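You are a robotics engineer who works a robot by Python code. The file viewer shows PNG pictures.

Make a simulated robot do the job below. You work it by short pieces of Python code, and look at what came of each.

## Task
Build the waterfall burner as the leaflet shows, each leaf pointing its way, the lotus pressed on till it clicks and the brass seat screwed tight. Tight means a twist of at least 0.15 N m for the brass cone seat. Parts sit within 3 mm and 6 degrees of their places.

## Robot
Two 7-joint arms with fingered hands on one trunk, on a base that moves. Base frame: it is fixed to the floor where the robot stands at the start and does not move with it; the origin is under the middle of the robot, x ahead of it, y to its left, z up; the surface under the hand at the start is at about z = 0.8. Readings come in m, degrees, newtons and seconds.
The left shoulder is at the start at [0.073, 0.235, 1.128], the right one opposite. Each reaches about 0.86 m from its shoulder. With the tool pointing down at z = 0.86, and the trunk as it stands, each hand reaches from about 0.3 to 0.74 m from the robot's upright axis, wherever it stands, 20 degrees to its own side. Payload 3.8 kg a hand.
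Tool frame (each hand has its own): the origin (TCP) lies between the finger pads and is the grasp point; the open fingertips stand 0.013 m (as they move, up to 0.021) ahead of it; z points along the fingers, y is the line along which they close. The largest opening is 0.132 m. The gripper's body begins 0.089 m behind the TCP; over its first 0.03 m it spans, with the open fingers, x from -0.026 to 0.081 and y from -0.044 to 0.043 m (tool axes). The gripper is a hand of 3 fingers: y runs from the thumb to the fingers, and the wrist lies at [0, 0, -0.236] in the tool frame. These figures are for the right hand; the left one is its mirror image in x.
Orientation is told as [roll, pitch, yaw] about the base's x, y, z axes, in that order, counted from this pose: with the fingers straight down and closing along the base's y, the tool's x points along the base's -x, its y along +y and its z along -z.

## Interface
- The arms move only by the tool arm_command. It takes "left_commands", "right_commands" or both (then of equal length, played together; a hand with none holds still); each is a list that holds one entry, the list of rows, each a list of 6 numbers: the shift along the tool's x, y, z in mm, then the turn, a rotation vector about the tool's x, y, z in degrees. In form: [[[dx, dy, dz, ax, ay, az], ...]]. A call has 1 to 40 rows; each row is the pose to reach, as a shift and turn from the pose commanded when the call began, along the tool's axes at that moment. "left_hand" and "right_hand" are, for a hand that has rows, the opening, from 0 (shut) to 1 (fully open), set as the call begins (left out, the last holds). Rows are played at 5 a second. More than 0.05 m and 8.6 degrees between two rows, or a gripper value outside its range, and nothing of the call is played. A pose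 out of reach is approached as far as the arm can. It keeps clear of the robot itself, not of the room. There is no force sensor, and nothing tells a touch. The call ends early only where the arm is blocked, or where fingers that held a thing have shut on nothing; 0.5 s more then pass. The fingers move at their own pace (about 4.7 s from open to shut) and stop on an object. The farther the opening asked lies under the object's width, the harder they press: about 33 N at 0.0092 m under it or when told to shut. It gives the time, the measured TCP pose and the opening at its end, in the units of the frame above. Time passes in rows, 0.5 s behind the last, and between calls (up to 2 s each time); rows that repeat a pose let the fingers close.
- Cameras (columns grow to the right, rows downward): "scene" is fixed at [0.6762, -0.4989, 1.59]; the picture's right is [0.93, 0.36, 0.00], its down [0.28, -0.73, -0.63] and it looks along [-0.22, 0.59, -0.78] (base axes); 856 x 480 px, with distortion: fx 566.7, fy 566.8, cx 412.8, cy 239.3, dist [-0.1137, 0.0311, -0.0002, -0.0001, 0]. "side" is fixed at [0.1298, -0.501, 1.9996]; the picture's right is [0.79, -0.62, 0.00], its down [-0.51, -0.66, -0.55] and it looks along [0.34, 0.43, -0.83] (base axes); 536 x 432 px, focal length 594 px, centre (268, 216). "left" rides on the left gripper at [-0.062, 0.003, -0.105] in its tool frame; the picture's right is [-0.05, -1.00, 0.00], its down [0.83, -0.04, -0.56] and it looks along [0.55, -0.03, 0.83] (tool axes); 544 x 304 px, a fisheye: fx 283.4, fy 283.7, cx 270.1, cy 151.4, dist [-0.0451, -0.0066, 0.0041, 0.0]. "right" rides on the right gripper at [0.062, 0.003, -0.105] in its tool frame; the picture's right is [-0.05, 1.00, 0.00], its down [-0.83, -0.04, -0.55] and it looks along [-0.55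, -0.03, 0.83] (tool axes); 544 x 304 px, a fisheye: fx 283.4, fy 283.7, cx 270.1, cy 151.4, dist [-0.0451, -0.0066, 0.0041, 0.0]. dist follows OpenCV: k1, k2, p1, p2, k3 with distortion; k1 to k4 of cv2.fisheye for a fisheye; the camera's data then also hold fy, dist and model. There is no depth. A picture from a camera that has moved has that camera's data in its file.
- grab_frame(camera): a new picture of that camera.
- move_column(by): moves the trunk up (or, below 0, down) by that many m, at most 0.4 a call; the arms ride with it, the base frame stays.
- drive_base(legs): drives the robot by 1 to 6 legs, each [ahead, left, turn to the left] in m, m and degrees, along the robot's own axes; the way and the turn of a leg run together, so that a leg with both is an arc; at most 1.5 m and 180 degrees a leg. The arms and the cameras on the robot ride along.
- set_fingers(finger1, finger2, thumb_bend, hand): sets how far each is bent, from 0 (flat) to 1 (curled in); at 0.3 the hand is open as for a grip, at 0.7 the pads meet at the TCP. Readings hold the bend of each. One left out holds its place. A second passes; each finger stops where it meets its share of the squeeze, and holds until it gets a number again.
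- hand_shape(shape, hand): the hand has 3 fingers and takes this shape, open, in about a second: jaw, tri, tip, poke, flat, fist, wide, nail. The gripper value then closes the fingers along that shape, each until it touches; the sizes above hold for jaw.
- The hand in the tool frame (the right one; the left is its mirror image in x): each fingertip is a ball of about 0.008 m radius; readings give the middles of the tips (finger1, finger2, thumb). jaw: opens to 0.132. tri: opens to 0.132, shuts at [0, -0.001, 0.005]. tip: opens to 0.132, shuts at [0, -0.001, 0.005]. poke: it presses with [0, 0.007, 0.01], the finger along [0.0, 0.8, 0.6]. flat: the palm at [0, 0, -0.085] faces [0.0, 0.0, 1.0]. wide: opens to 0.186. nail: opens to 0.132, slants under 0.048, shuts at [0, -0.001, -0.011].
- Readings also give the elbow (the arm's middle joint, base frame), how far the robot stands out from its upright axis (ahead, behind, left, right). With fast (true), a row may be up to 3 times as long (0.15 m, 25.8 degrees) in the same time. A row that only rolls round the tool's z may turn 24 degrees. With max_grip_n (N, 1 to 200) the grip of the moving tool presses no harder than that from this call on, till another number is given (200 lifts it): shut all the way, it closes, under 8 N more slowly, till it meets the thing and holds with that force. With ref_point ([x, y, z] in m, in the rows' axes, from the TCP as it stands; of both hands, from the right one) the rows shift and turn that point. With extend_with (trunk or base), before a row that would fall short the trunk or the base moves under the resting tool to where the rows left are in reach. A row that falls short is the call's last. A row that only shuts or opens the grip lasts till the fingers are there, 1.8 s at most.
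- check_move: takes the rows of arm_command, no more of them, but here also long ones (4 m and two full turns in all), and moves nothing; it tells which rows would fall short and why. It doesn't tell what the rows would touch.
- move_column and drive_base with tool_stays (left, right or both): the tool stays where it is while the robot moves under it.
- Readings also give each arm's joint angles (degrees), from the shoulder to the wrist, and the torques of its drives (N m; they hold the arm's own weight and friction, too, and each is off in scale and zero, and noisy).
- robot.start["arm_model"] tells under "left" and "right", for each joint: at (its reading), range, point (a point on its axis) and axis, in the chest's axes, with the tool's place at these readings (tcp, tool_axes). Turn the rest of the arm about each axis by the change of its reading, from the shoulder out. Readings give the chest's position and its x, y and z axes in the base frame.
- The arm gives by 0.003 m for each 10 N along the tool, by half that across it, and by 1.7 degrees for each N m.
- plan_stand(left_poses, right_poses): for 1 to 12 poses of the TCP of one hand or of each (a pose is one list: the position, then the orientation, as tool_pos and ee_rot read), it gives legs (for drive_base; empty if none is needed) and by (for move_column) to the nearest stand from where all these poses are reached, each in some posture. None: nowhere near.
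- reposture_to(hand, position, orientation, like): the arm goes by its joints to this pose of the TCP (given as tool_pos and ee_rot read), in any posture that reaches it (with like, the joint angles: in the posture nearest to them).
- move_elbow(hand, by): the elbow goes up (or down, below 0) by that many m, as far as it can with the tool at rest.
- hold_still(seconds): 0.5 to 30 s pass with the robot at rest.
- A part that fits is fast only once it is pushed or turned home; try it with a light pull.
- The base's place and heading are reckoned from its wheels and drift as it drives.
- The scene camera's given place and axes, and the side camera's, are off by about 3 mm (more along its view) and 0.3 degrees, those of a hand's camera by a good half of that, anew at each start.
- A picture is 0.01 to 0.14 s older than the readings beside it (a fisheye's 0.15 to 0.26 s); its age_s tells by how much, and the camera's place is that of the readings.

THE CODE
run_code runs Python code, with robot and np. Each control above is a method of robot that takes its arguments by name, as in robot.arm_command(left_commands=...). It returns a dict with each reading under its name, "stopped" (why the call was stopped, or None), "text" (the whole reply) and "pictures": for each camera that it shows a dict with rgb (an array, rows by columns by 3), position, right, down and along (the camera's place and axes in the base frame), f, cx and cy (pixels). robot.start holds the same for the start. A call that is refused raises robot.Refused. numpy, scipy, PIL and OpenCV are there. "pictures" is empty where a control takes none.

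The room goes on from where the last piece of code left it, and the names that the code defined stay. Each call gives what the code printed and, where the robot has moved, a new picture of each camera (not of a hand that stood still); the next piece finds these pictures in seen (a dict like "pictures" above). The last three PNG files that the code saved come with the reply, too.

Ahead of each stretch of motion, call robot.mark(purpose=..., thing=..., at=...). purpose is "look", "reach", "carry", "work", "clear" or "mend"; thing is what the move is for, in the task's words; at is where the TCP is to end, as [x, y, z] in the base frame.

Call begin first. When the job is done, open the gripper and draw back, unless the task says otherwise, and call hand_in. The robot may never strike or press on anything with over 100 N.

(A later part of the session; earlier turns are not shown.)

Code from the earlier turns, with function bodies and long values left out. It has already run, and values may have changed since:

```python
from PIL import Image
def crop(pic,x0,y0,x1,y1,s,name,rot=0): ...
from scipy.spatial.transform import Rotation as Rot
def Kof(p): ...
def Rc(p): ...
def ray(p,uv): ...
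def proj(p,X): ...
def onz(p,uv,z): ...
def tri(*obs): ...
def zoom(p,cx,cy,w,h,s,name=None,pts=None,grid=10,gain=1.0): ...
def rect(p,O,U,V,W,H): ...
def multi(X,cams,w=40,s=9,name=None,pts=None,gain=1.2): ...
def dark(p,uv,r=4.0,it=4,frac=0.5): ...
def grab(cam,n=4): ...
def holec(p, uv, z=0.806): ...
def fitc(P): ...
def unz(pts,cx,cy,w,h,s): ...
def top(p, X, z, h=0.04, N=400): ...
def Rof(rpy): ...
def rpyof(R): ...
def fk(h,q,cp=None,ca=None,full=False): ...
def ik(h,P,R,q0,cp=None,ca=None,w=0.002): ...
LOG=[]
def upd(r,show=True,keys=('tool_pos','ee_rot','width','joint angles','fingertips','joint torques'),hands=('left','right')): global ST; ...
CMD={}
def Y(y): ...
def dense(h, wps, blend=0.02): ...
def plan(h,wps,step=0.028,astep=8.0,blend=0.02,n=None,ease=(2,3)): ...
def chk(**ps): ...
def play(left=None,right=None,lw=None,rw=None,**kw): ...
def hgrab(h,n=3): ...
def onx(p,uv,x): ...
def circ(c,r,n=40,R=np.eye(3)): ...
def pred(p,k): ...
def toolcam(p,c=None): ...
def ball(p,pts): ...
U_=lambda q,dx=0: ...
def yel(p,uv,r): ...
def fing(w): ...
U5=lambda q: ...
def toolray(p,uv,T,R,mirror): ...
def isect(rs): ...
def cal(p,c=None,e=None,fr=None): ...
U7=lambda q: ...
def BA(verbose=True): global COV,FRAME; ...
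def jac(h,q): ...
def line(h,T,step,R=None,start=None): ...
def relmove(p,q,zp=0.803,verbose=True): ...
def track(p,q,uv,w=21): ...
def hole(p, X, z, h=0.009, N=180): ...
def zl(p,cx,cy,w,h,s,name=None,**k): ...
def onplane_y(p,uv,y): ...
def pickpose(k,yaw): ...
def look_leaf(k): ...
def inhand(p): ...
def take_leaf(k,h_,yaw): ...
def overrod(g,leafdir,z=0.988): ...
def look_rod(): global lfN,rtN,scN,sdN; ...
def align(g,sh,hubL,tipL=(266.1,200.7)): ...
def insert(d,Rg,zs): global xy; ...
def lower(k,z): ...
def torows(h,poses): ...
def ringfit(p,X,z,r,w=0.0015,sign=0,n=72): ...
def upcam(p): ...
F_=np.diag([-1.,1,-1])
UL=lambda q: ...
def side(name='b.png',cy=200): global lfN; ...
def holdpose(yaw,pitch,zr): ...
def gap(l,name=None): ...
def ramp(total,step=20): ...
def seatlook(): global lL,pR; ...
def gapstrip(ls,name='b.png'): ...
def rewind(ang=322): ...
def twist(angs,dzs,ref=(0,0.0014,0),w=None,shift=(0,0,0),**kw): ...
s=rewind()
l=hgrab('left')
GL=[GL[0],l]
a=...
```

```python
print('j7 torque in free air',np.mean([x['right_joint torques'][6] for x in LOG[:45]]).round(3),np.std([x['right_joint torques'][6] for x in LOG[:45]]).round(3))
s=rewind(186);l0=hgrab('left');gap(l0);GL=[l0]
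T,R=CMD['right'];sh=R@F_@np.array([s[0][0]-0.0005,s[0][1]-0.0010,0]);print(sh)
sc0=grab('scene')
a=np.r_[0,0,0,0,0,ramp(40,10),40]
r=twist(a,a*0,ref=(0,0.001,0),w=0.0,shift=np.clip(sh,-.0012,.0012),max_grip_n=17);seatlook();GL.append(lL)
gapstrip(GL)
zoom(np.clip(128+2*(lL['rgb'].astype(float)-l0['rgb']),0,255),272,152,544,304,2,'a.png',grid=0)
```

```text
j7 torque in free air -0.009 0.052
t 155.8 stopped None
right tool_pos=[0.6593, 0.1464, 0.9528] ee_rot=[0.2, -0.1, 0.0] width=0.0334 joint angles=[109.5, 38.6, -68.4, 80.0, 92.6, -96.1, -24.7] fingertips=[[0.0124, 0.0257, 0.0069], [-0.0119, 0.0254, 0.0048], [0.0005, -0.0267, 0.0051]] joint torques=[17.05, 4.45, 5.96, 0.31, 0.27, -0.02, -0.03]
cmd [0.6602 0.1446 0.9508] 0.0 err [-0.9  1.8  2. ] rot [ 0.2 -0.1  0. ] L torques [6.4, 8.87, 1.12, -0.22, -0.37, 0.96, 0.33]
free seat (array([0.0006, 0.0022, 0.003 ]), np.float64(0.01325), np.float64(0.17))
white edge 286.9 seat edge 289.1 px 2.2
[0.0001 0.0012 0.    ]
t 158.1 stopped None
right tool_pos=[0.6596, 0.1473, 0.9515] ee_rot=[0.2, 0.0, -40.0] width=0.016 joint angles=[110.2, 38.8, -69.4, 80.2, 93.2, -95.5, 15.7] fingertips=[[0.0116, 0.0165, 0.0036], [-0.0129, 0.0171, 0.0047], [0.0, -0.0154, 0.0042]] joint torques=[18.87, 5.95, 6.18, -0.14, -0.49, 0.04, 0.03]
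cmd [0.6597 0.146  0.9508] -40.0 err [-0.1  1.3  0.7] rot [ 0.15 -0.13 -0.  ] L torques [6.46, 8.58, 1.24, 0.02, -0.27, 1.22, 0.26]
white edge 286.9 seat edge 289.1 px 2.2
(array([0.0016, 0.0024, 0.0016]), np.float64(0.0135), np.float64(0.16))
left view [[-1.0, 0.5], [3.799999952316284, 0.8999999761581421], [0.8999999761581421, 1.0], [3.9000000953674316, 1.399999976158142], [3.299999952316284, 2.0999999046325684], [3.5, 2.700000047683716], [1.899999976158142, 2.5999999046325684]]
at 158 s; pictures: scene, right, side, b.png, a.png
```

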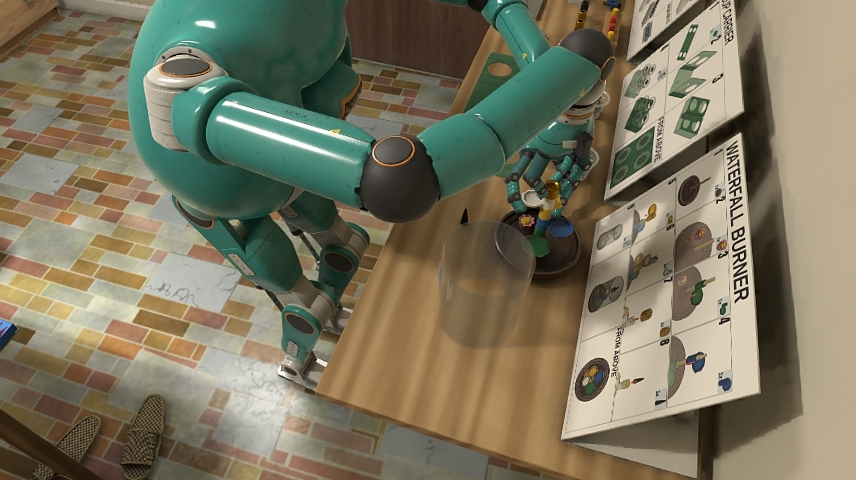

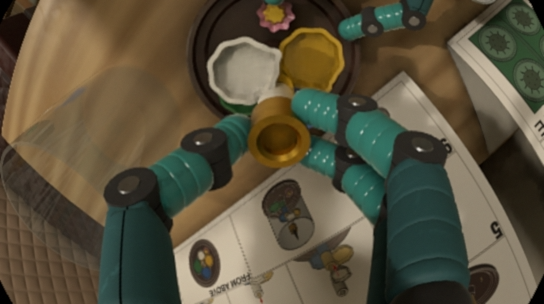

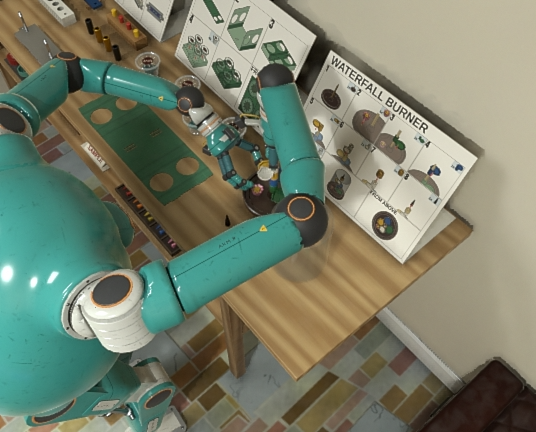

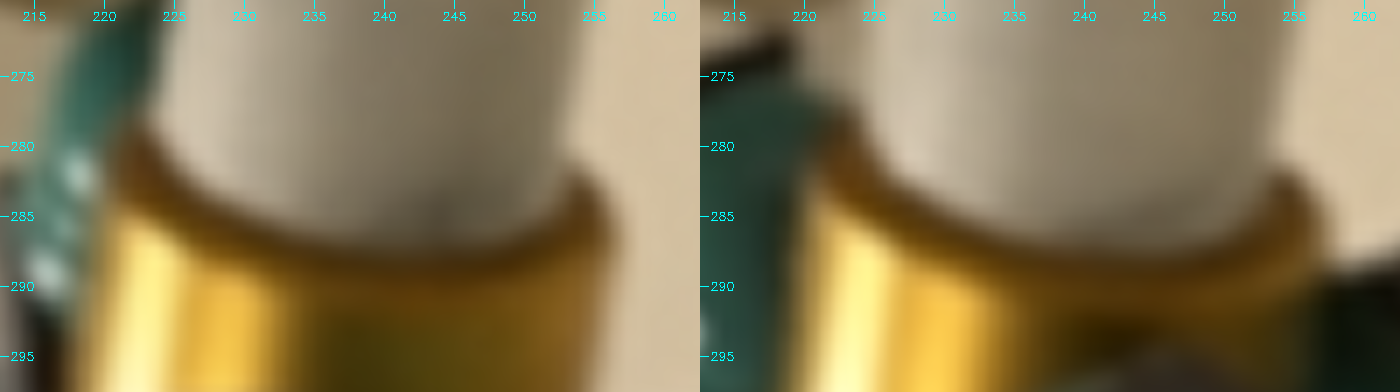

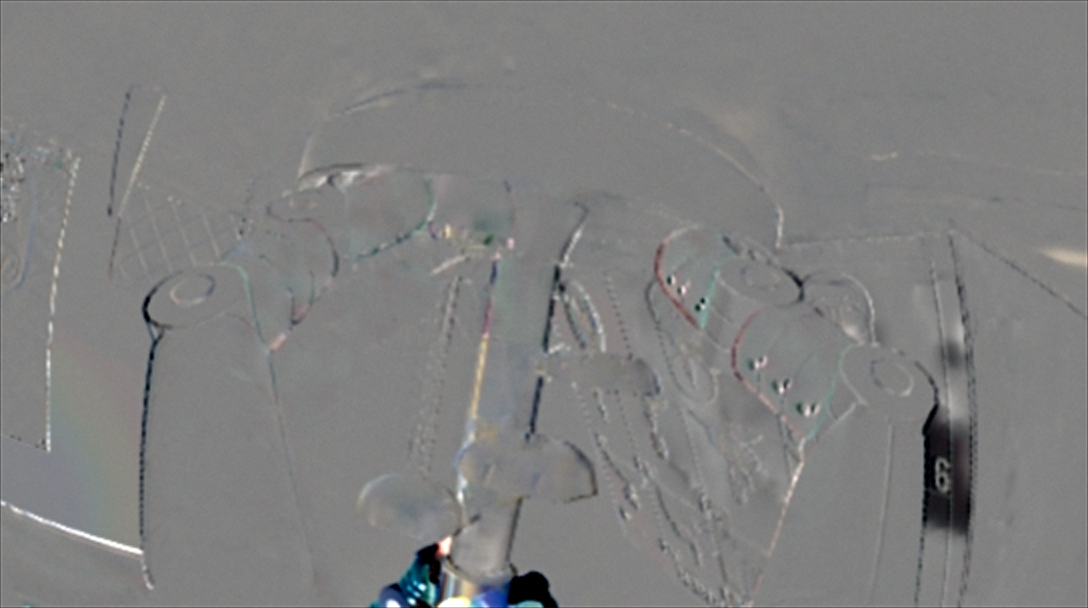

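```python
l0=lL;p0=pR
a=ramp(60,12)
r=twist(a,a/60*0.8,ref=(0,0.0015,0));seatlook();GL.append(lL)
Image.fromarray(np.hstack([zoom(x,277,135,80,80,10,gain=2) for x in(p0,pR)])).save('b.png')
zoom(np.clip(128+2*(lL['rgb'].astype(float)-l0['rgb']),0,255),272,152,544,304,2,'a.png',grid=0)
```

```text
t 159.7 stopped None
right tool_pos=[0.6583, 0.1513, 0.9513] ee_rot=[0.2, 0.2, -100.1] width=0.0156 joint angles=[111.5, 38.9, -71.5, 80.3, 94.5, -94.0, 75.9] fingertips=[[0.0116, 0.0165, 0.0036], [-0.0129, 0.0171, 0.0047], [0.0, -0.0154, 0.0042]] joint torques=[18.58, 6.82, 6.23, -0.85, -0.27, -0.93, 0.08]
cmd [0.6592 0.1475 0.95  ] -100.0 err [-0.9  3.8  1.3] rot [ 0.16 -0.23 -0.1 ] L torques [6.13, 8.93, 1.05, -0.2, -0.24, 1.32, 0.27]
white edge 286.9 seat edge 290.2 px 3.3
(array([0.0012, 0.0023, 0.0016]), np.float64(0.01321), np.float64(0.26))
left view [[-1.5, 0.699999988079071], [3.299999952316284, 0.800000011920929], [0.6000000238418579, 1.0], [2.9000000953674316, 1.2000000476837158], [2.5999999046325684, 1.7000000476837158], [2.799999952316284, 2.5999999046325684], [1.600000023841858, 2.0]]
at 160 s; pictures: scene, right, side, b.png, a.png
```

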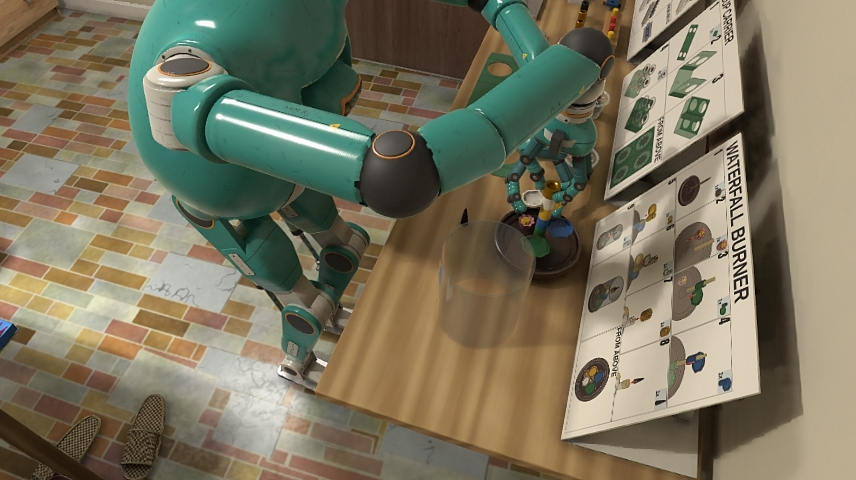

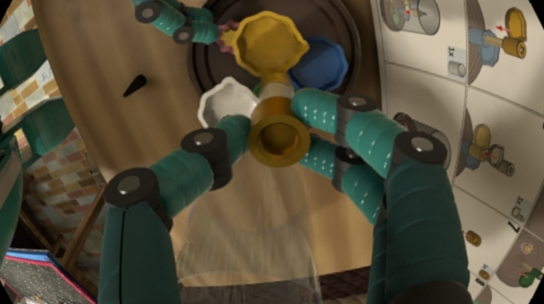

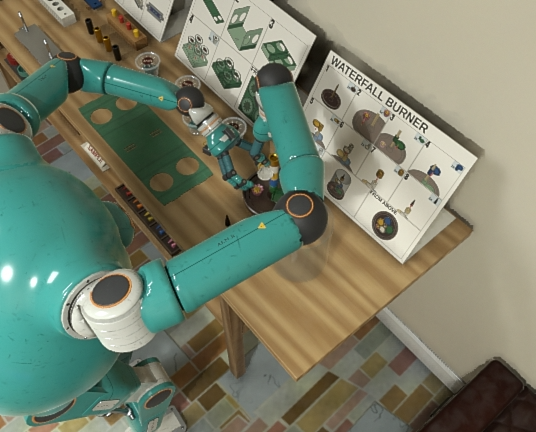

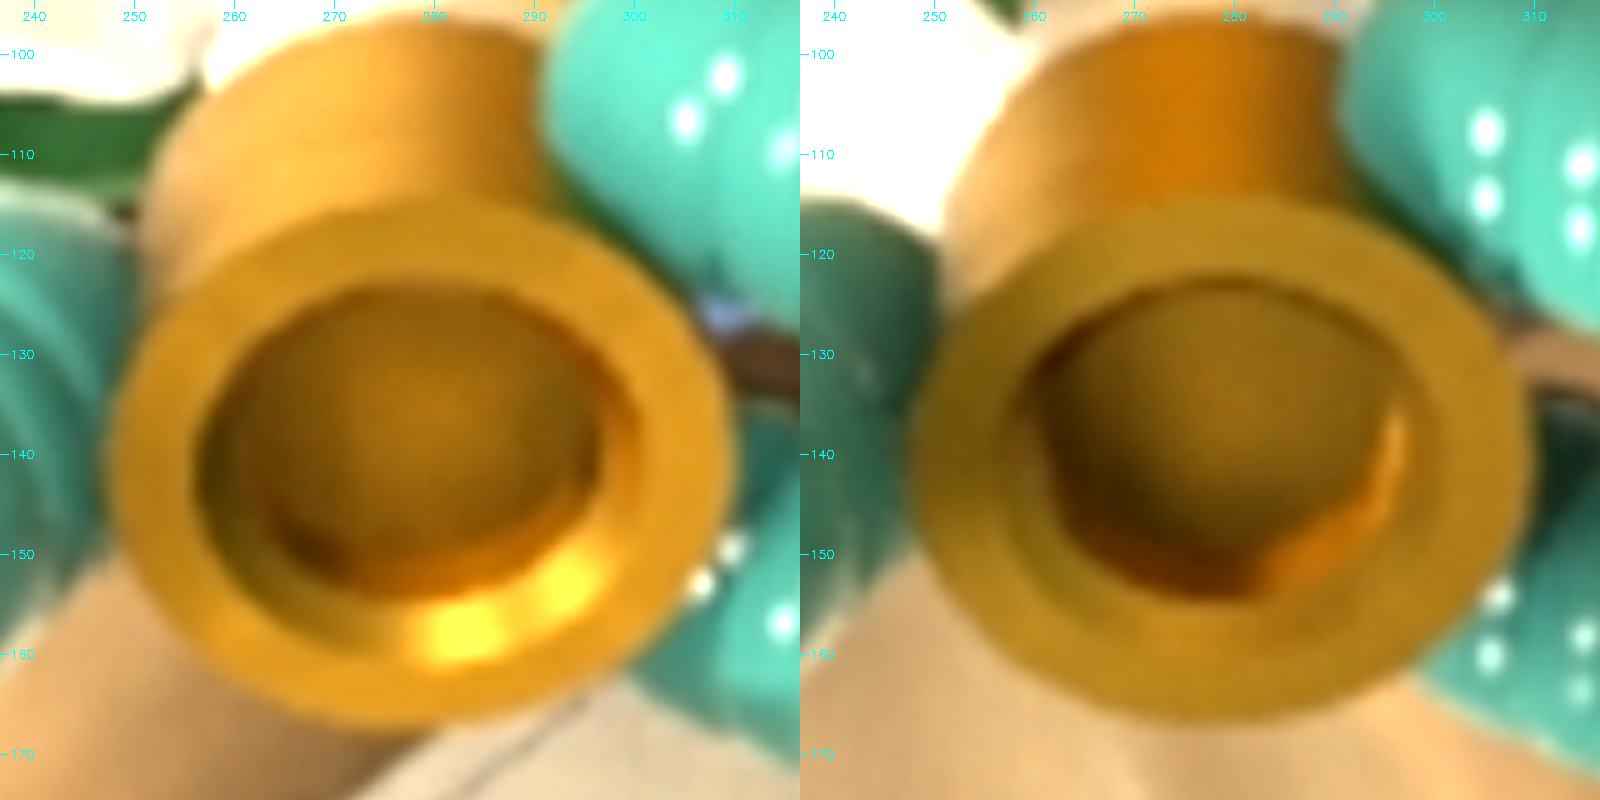

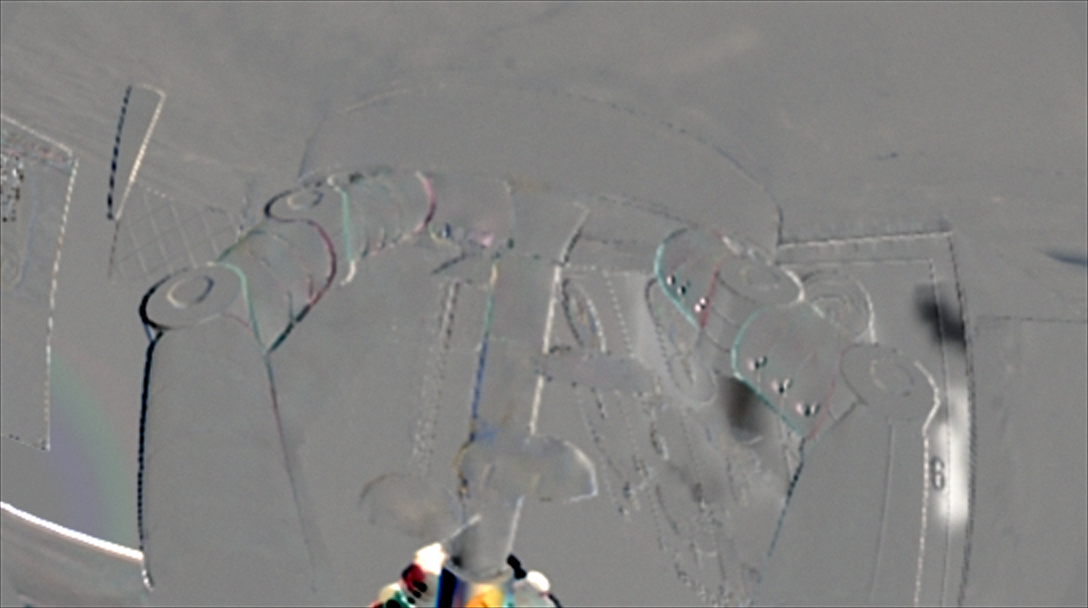

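```python
base=np.mean([[17.05,4.45,5.96,0.31,0.27,-0.02,-0.03],[16.9,4.42,4.95,0.12,0.17,0.12,0.04],[17.97,3.46,6.33,0.31,0.19,0.0,0.08],[17.21,4.14,5.53,-0.81,0.21,0.05,-0.06],[17.3,4.22,5.67,0.33,0.19,-0.02,0.08]],0);base[6]=0
def force(r):
    J=jac('right',r['right_joint angles']);w=1/np.array([.5,.5,.5,.4,.08,.08,.05]);A=J[:,[0,1,2,5]]*w[:,None]
    return np.linalg.lstsq(A,(np.array(r['right_joint torques'])-base)*w,rcond=None)[0]
for x in LOG[-11:]: print(x['right_ee_rot'][2],x['right_width'],np.round(force(x),2))
gapstrip(GL)
```

```text
135.8 0.0189 [1.14 0.84 0.31 0.05]
75.9 0.0191 [ 0.75 -0.07 -3.22  0.01]
-74.3 0.0189 [ 1.35 -0.55 -3.32 -0.05]
173.9 0.0184 [-0.59 -2.56 -1.78 -0.03]
136.0 0.0342 [-0.16  0.11  1.28 -0.07]
174.0 0.0157 [-1.23 -3.3   1.83 -0.04]
136.0 0.0337 [ 0.31  0.21 -1.22 -0.04]
173.8 0.0164 [-3.46 -1.44 -0.54 -0.1 ]
0.0 0.0334 [-0.32 -0.12  0.14  0.03]
-40.0 0.016 [ 2.63 -1.18  2.78 -0.02]
-100.1 0.0156 [ 0.17 -4.51  4.3  -0.08]
at 160 s; pictures: b.png
```

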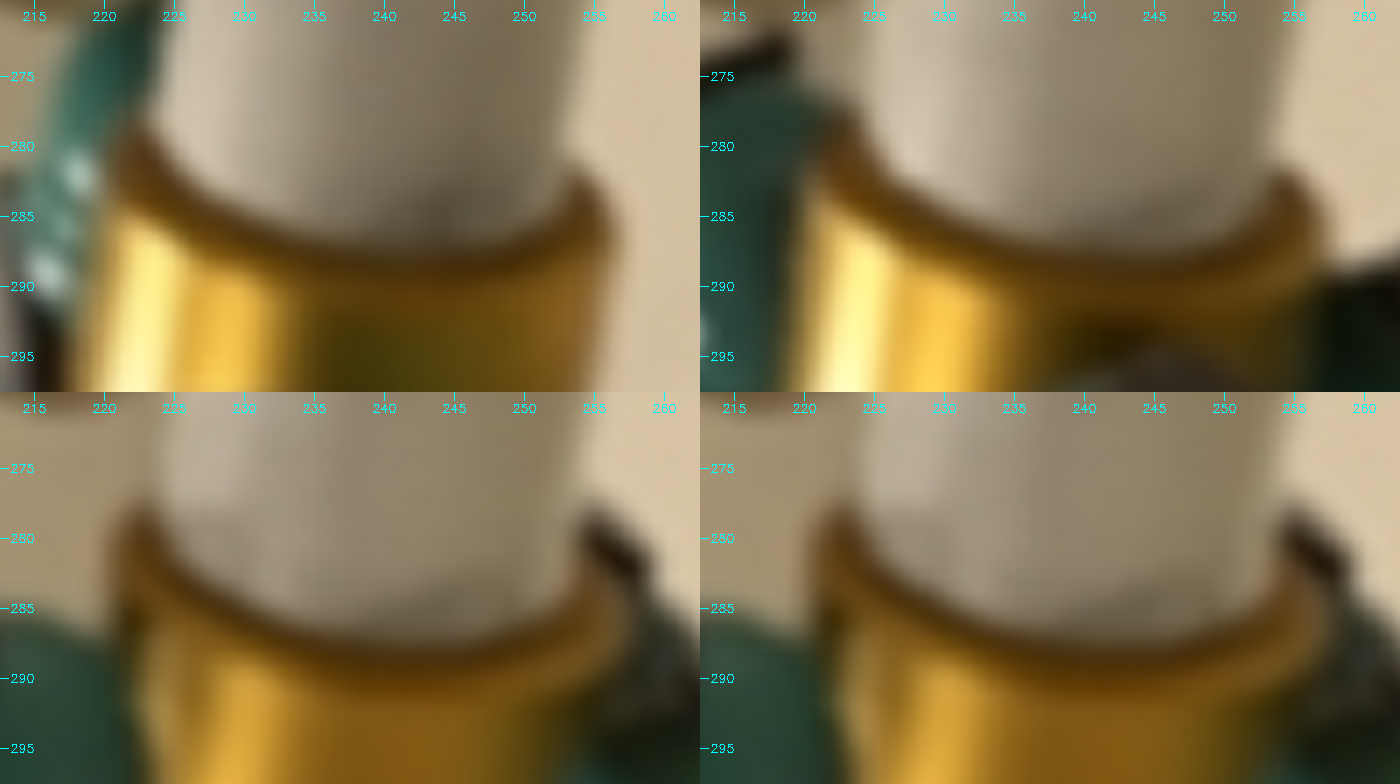

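```python
l0=lL;p0=pR
a=np.r_[0,ramp(80,12)]
r=twist(a,a/80*0.5,ref=(0,0.0015,0),shift=(0,0.0011,-0.0015));seatlook();GL.append(lL);print(np.round(force(r),2))
gapstrip(GL)
zoom(np.clip(128+2*(lL['rgb'].astype(float)-l0['rgb']),0,255),272,152,544,304,2,'a.png',grid=0)
```

```text
t 161.8 stopped None
right tool_pos=[0.6616, 0.1519, 0.9497] ee_rot=[-0.1, 0.4, 179.5] width=0.0159 joint angles=[112.5, 38.7, -72.9, 79.4, 95.2, -93.1, 155.8] fingertips=[[0.0116, 0.0165, 0.0036], [-0.0129, 0.0171, 0.0047], [0.0, -0.0154, 0.0042]] joint torques=[15.66, 3.77, 5.28, 0.15, 0.32, -0.46, 0.06]
cmd [0.6607 0.1498 0.948 ] -180.0 err [0.9 2.1 1.7] rot [ 0.1 -0.4 -0.5] L torques [6.08, 9.57, 1.33, -0.14, -0.34, 1.07, 0.32]
white edge 286.9 seat edge 289.1 px 2.2
(array([0.0022, 0.0022, 0.0016]), np.float64(0.01356), np.float64(0.14))
left view [[-1.2999999523162842, 0.6000000238418579], [3.5, 1.5], [0.30000001192092896, 1.2999999523162842], [3.700000047683716, 1.5], [3.299999952316284, 2.0], [3.200000047683716, 2.9000000953674316], [1.7000000476837158, 2.4000000953674316]]
[-1.35 -1.52 -1.98 -0.06]
at 162 s; pictures: scene, right, side, b.png, a.png
```

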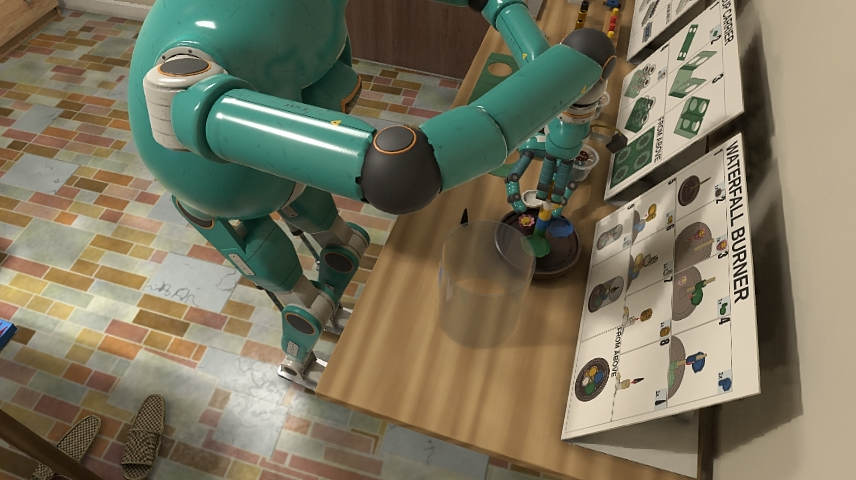

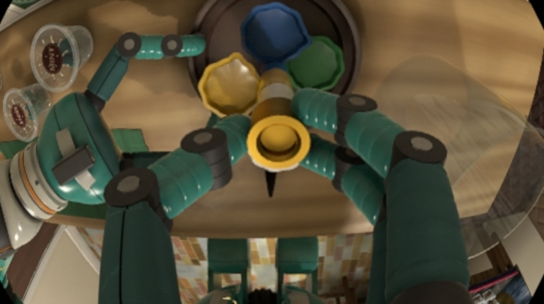

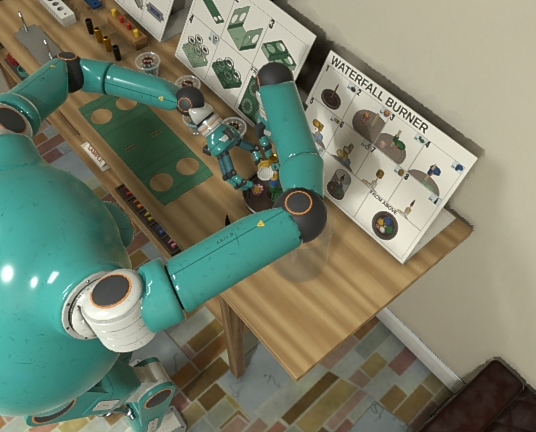

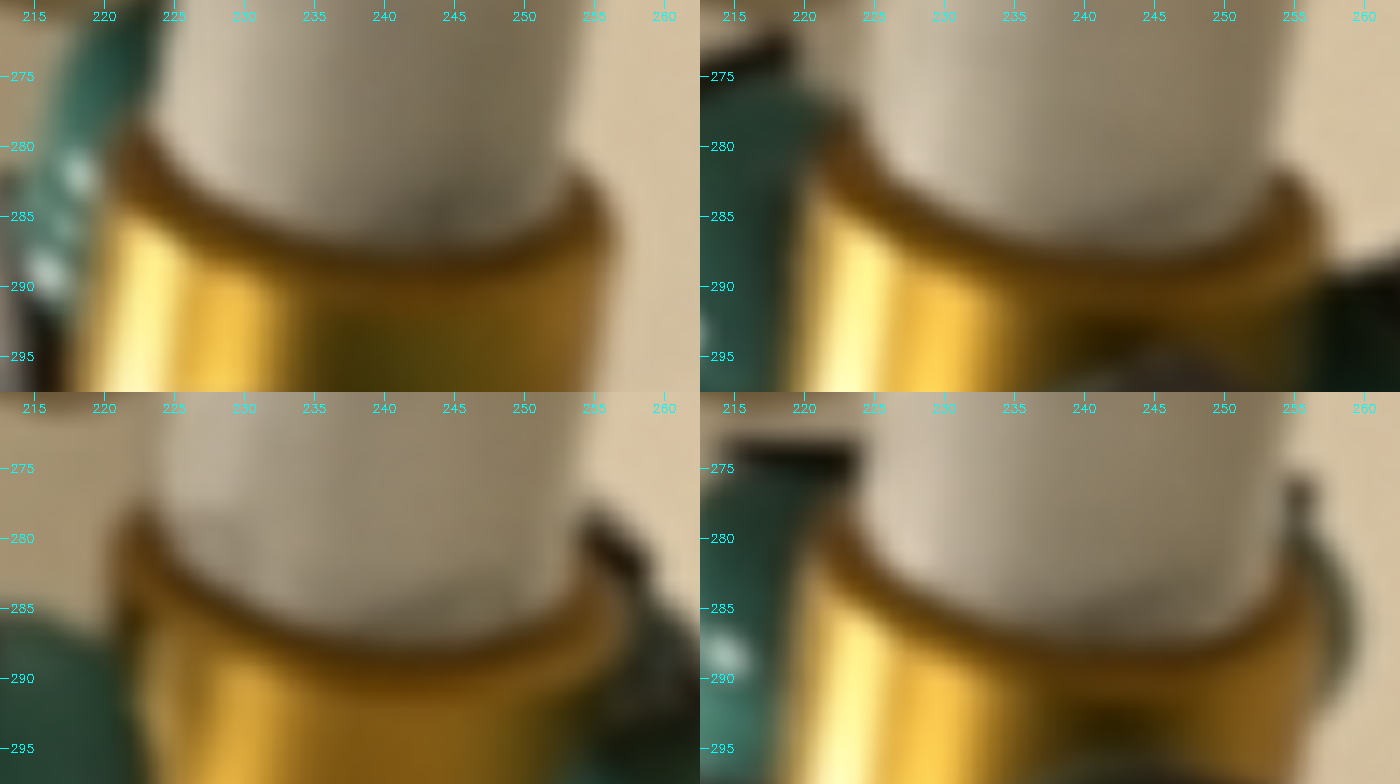

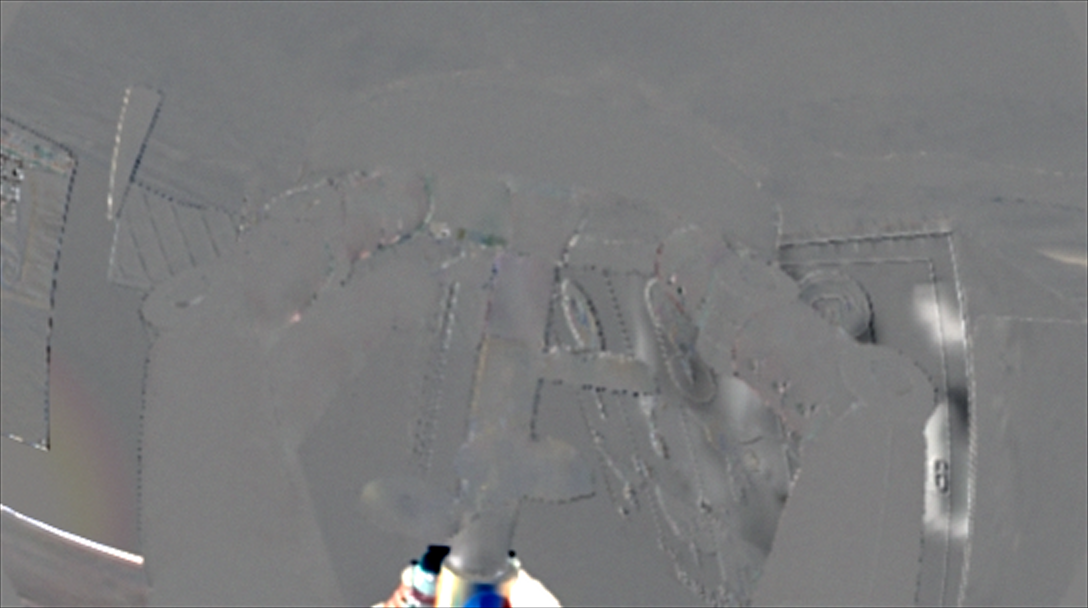

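```python
a=np.r_[0,-ramp(180,23.5),-180]
r=twist(a,a*0,ref=(0,0.0015,0),w=0.035/0.132,shift=(0,0,0.002))
p=hgrab('right');s=ringfit(upcam(p),[0,0.001],0.003,0.013,sign=-1);print('free seat',s)
l1=hgrab('left',6)
from scipy.ndimage import map_coordinates
def prof(l,du0=0):
    t=np.arange(280,296,0.1);o=0
    for du in range(-3,4): o=o+np.array([map_coordinates(l['rgb'][...,c].astype(float),[t+du*0.05,239.5+du0+du-(t-285)*0.11],order=3) for c in(0,2)])/7
    return t,o
for l_ in(GL[0],l1):
    t,o=prof(l_);gB=np.gradient(o[1]);gR=np.gradient(o[0]);i=gB.argmin();j=i+5+gR[i+5:i+60].argmax()
    cen=lambda g,k:(np.clip(g[k-12:k+13],0,None)**2*t[k-12:k+13]).sum()/(np.clip(g[k-12:k+13],0,None)**2).sum()
    print(cen(-gB,i),cen(gR,j),np.round(o[0][::10]))
gapstrip([GL[0],l1])
```

```text
t 164.1 stopped None
right tool_pos=[0.6613, 0.1482, 0.9504] ee_rot=[0.3, -0.1, 0.1] width=0.0339 joint angles=[110.2, 38.5, -69.0, 79.5, 93.0, -95.7, -24.9] fingertips=[[0.0123, 0.0263, 0.0062], [-0.012, 0.0247, 0.0047], [-0.0001, -0.0269, 0.0054]] joint torques=[17.14, 4.02, 5.7, 0.08, 0.09, 0.13, 0.01]
cmd [0.6607 0.1468 0.95  ] 0.0 err [0.6 1.4 0.4] rot [ 0.3 -0.1  0.1] L torques [6.33, 9.61, 0.84, -0.09, -0.3, 1.06, 0.28]
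free seat (array([-0.0012,  0.0008,  0.003 ]), np.float64(0.01319), np.float64(0.19))
287.14443236861655 289.4303938219869 [125. 122. 119. 114. 109. 105.  98.  84.  73.  77.  88.  91.  84.  77.  73.  72.]
287.38306915642096 289.35744898348185 [133. 132. 130. 126. 119. 107.  98.  88.  78.  82.  92.  94.  90.  86.  83.  81.]
at 164 s; pictures: scene, right, side, b.png
```

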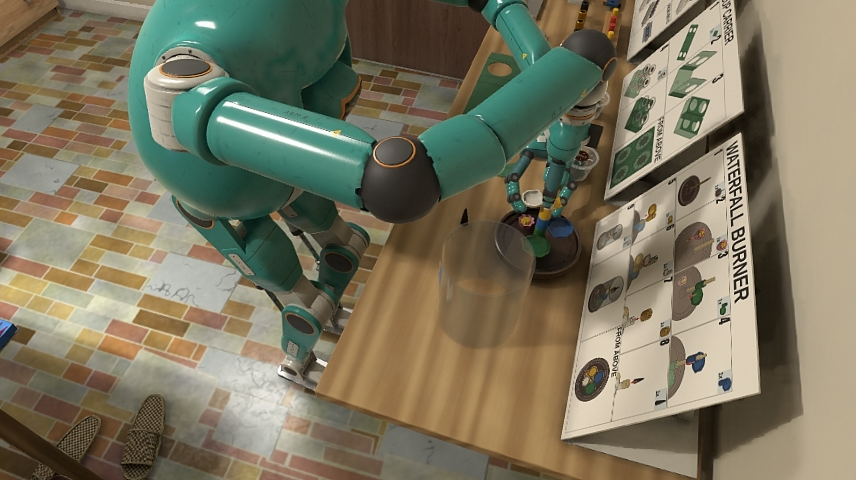

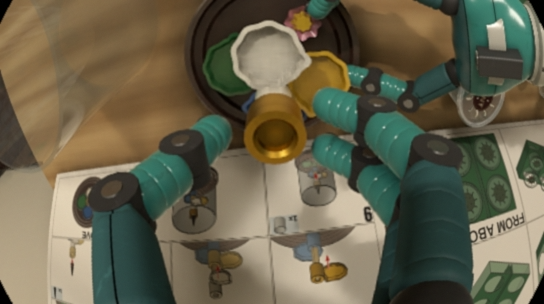

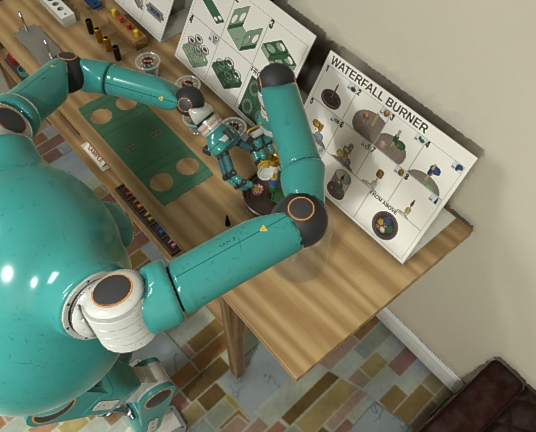

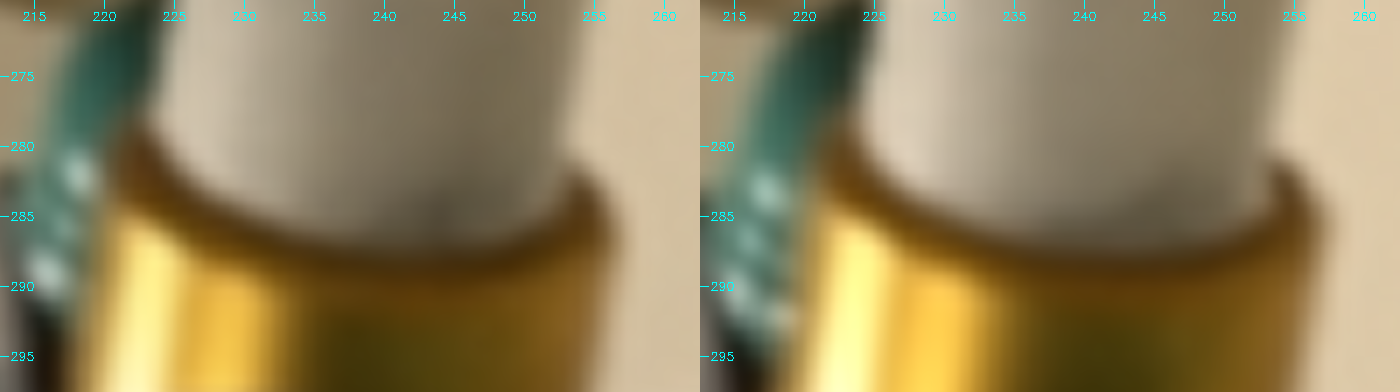

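```python
T,R=CMD['right'];sh=R@F_@np.array([s[0][0]-0.0003,s[0][1]-0.0015,0]);print(sh)
l0=l1;GL=[l1]
a=np.r_[0,0,0,0,0,ramp(60,10)]
r=twist(a,a/60*1.2,ref=(0,0.0015,0),w=0.0,shift=np.clip(sh,-.0012,.0012),max_grip_n=18);seatlook();GL.append(lL);print(np.round(force(r),2))
gapstrip(GL)
zoom(np.clip(128+2*(lL['rgb'].astype(float)-l0['rgb']),0,255),272,152,544,304,2,'a.png',grid=0)
```

```text
[-0.0015 -0.0007  0.    ]
t 166.9 stopped None
right tool_pos=[0.6588, 0.1476, 0.9502] ee_rot=[0.2, 0.1, -60.2] width=0.0159 joint angles=[110.4, 38.7, -69.5, 80.2, 93.3, -95.3, 35.9] fingertips=[[0.0121, 0.0158, 0.0055], [-0.0115, 0.0165, 0.0059], [0.0, -0.0156, 0.0036]] joint torques=[17.11, 4.65, 6.07, -0.22, -0.17, 0.19, 0.06]
cmd [0.6582 0.1469 0.9488] -60.0 err [0.6 0.7 1.4] rot [ 0.19 -0.12 -0.2 ] L torques [6.21, 9.61, 1.21, 0.66, -0.28, 1.13, 0.28]
white edge 286.9 seat edge 290.2 px 3.3
(array([0.0014, 0.002 , 0.0016]), np.float64(0.01351), np.float64(0.18))
left view [[-1.100000023841858, 0.699999988079071], [3.700000047683716, 0.800000011920929], [0.699999988079071, 1.0], [3.700000047683716, 1.399999976158142], [3.0999999046325684, 2.299999952316284], [2.9000000953674316, 3.0], [1.7000000476837158, 2.0999999046325684]]
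[ 1.69  0.01 -0.19 -0.06]
at 167 s; pictures: scene, right, side, b.png, a.png
```

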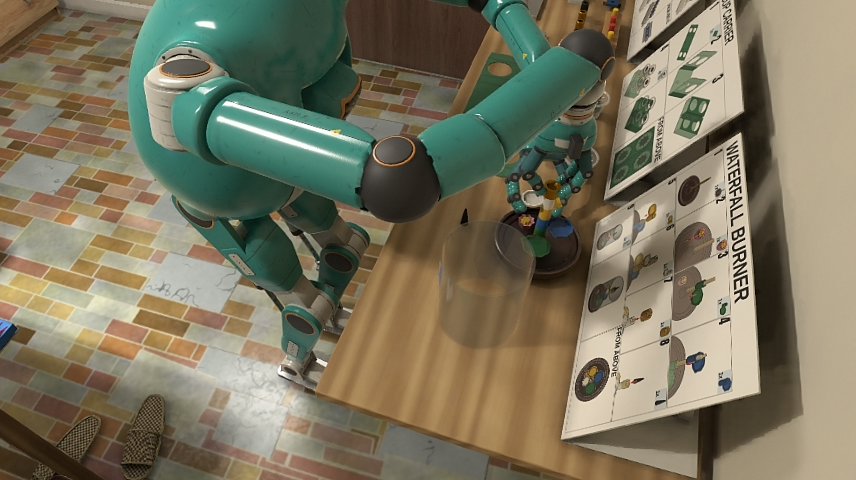

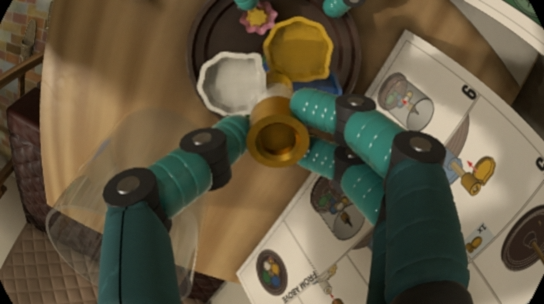

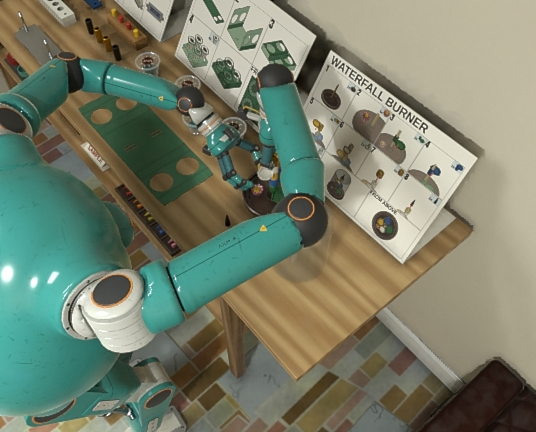

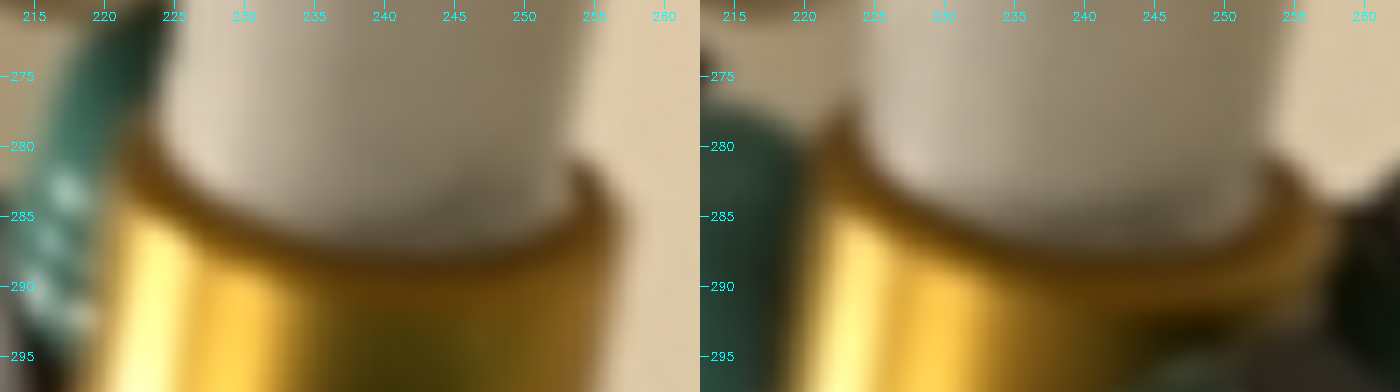

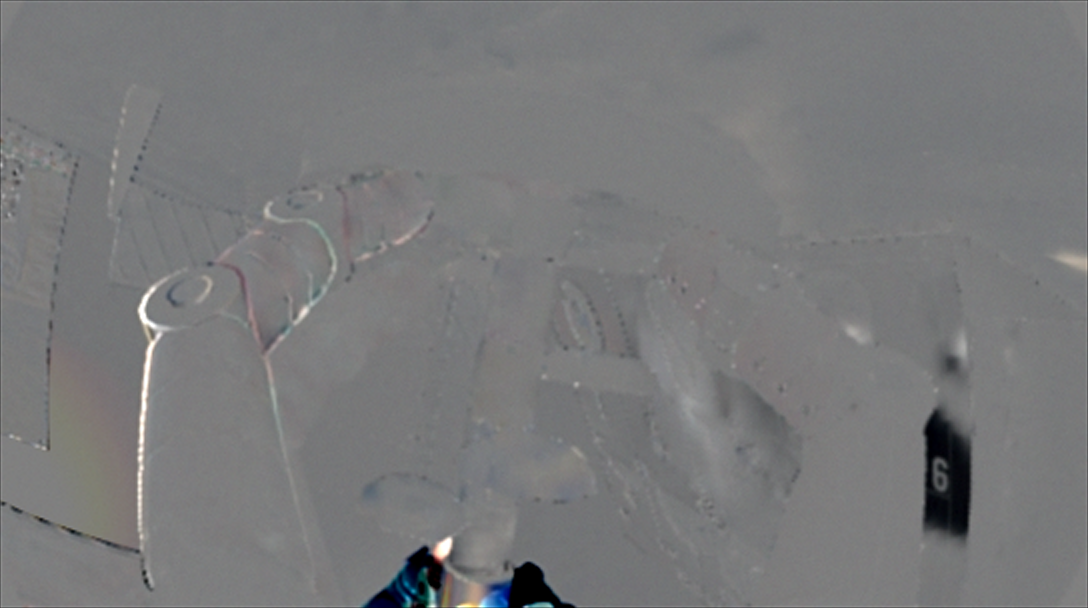

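```python
for k in range(2):
    l0=lL
    a=ramp(58,10)
    r=twist(a,a/58*0.6,ref=(0,0.0018,0));seatlook();GL.append(lL);print(np.round(force(r),2))
    if r['right_joint torques'][6]>0.15 or r['stopped']: break
gapstrip(GL)
zoom(np.clip(128+2*(lL['rgb'].astype(float)-l1['rgb']),0,255),272,152,544,304,2,'a.png',grid=0)
```

```text
t 168.6 stopped None
right tool_pos=[0.6582, 0.1507, 0.9494] ee_rot=[0.2, 0.2, -118.3] width=0.0159 joint angles=[111.4, 38.8, -71.7, 80.1, 94.4, -93.8, 94.1] fingertips=[[0.0121, 0.0158, 0.0055], [-0.0115, 0.0165, 0.0059], [0.0, -0.0156, 0.0036]] joint torques=[16.33, 4.72, 4.41, -0.1, 0.14, -0.81, 0.04]
cmd [0.6581 0.1486 0.9482] -118.0 err [0.1 2.1 1.2] rot [ 0.08 -0.27 -0.3 ] L torques [6.72, 9.53, 1.32, 0.15, -0.31, 1.14, 0.27]
white edge 286.2 seat edge 288.8 px 2.6
(array([0.0015, 0.0019, 0.0016]), np.float64(0.01355), np.float64(0.07))
left view [[-1.100000023841858, 0.6000000238418579], [3.5, 1.7999999523162842], [-0.20000000298023224, 1.5], [3.4000000953674316, 1.5], [3.4000000953674316, 2.4000000953674316], [3.0, 3.0999999046325684], [0.800000011920929, 2.9000000953674316]]
[-1.24 -3.25 -1.1  -0.04]
t 170.5 stopped None
right tool_pos=[0.6605, 0.1506, 0.9492] ee_rot=[0.1, 0.4, -176.4] width=0.0159 joint angles=[112.1, 38.6, -72.5, 79.7, 94.9, -93.4, 152.0] fingertips=[[0.0121, 0.0158, 0.0055], [-0.0124, 0.016, 0.0048], [0.0, -0.0156, 0.0036]] joint torques=[15.92, 4.18, 5.65, 0.83, 0.65, -0.66, 0.1]
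cmd [0.6596 0.1496 0.9476] -176.0 err [0.9 1.  1.6] rot [-0.07 -0.41 -0.4 ] L torques [6.2, 9.48, 1.44, -0.17, -0.3, 1.02, 0.19]
white edge 287.1 seat edge 289.1 px 2.0
(array([0.0015, 0.0017, 0.0016]), np.float64(0.01361), np.float64(0.11))
left view [[-0.699999988079071, 0.800000011920929], [4.400000095367432, 1.600000023841858], [1.2000000476837158, 1.0], [3.700000047683716, 1.600000023841858], [3.0999999046325684, 2.700000047683716], [2.799999952316284, 3.700000047683716], [2.0999999046325684, 2.5]]
[-3.   -1.79 -0.66 -0.1 ]
at 170 s; pictures: scene, right, side, b.png, a.png
```

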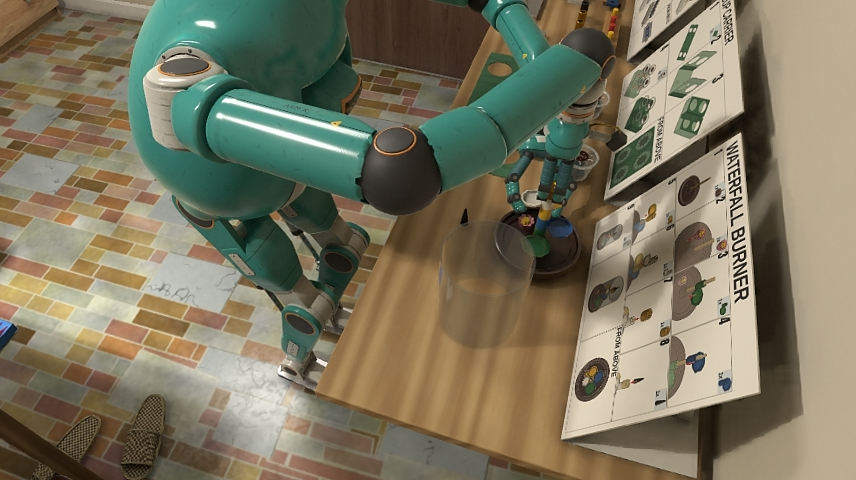

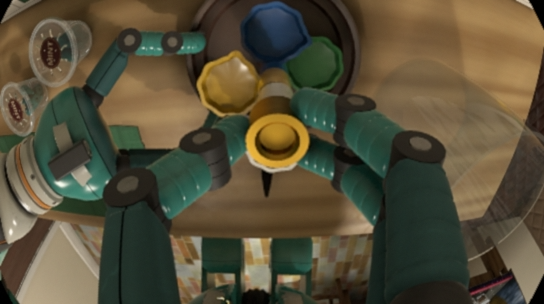

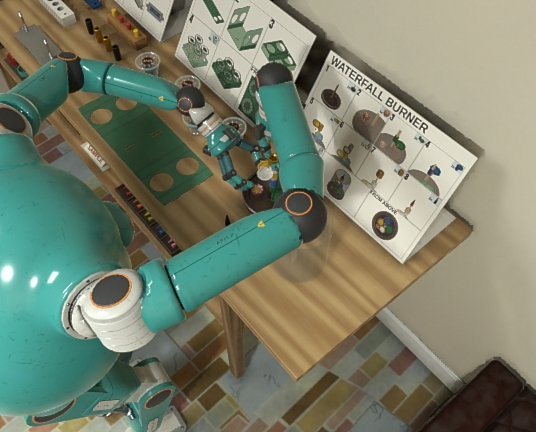

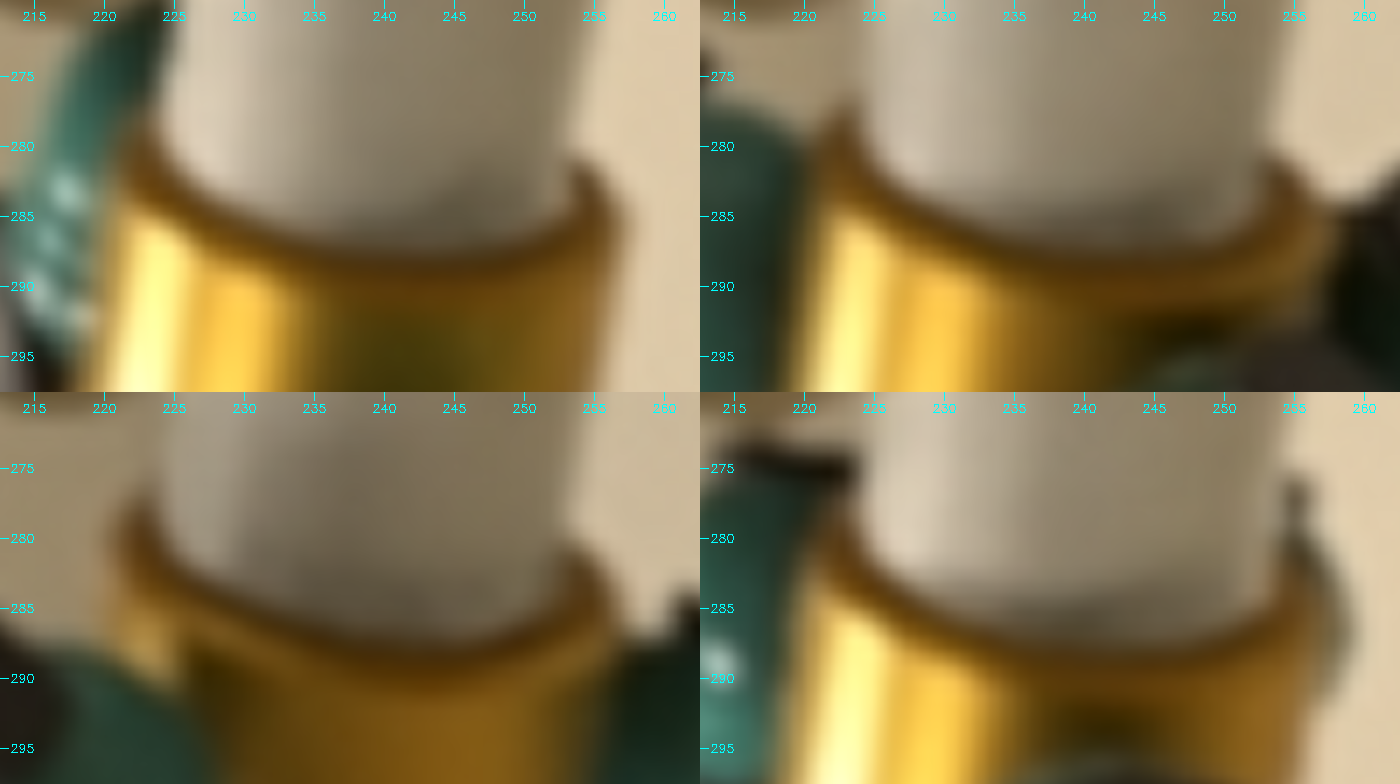

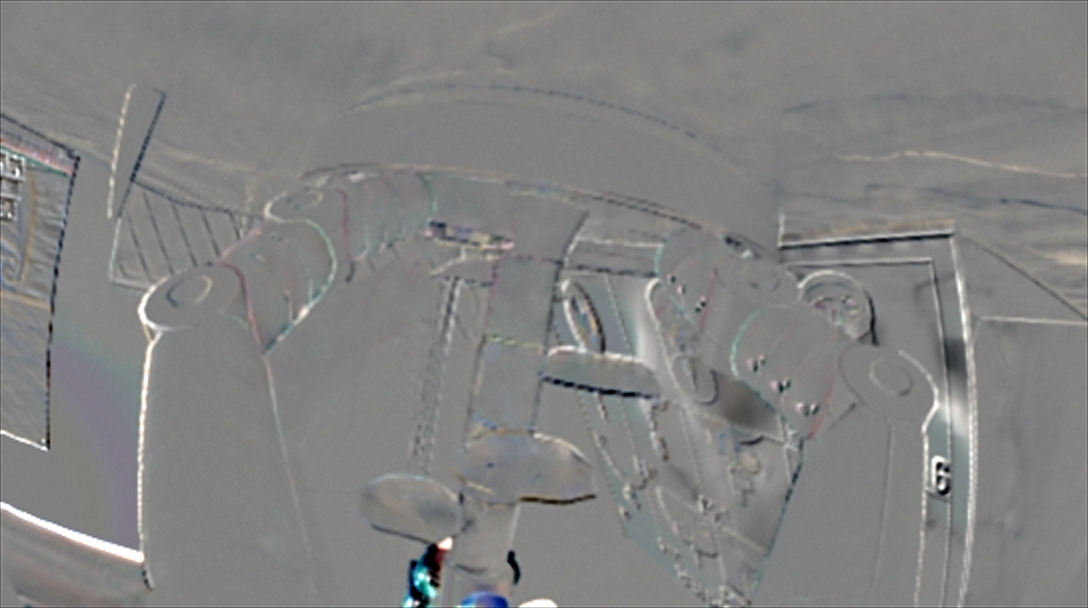

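```python
import inspect
from PIL import Image
for l in LOG[-8:]:
    print(l['time'],l['right_width'],l['right_joint angles'][-1],l['right_joint torques'],l['right_tool_pos'])
a=hgrab('right');b=hgrab('left');c=grab('scene')
Image.fromarray(np.asarray(a['rgb']).astype(np.uint8)).resize((1088,608),Image.BICUBIC).save('a.png')
Image.fromarray(np.asarray(b['rgb']).astype(np.uint8)).resize((1088,608),Image.BICUBIC).save('b.png')
Image.fromarray(np.asarray(c['rgb']).astype(np.uint8)).resize((1284,720),Image.BICUBIC).save('c.png')
```

```text
155.8 0.0334 -24.7 [17.05, 4.45, 5.96, 0.31, 0.27, -0.02, -0.03] [0.6593, 0.1464, 0.9528]
158.1 0.016 15.7 [18.87, 5.95, 6.18, -0.14, -0.49, 0.04, 0.03] [0.6596, 0.1473, 0.9515]
159.7 0.0156 75.9 [18.58, 6.82, 6.23, -0.85, -0.27, -0.93, 0.08] [0.6583, 0.1513, 0.9513]
161.8 0.0159 155.8 [15.66, 3.77, 5.28, 0.15, 0.32, -0.46, 0.06] [0.6616, 0.1519, 0.9497]
164.1 0.0339 -24.9 [17.14, 4.02, 5.7, 0.08, 0.09, 0.13, 0.01] [0.6613, 0.1482, 0.9504]
166.9 0.0159 35.9 [17.11, 4.65, 6.07, -0.22, -0.17, 0.19, 0.06] [0.6588, 0.1476, 0.9502]
168.6 0.0159 94.1 [16.33, 4.72, 4.41, -0.1, 0.14, -0.81, 0.04] [0.6582, 0.1507, 0.9494]
170.5 0.0159 152.0 [15.92, 4.18, 5.65, 0.83, 0.65, -0.66, 0.1] [0.6605, 0.1506, 0.9492]
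at 170 s; pictures: a.png, b.png, c.png
```

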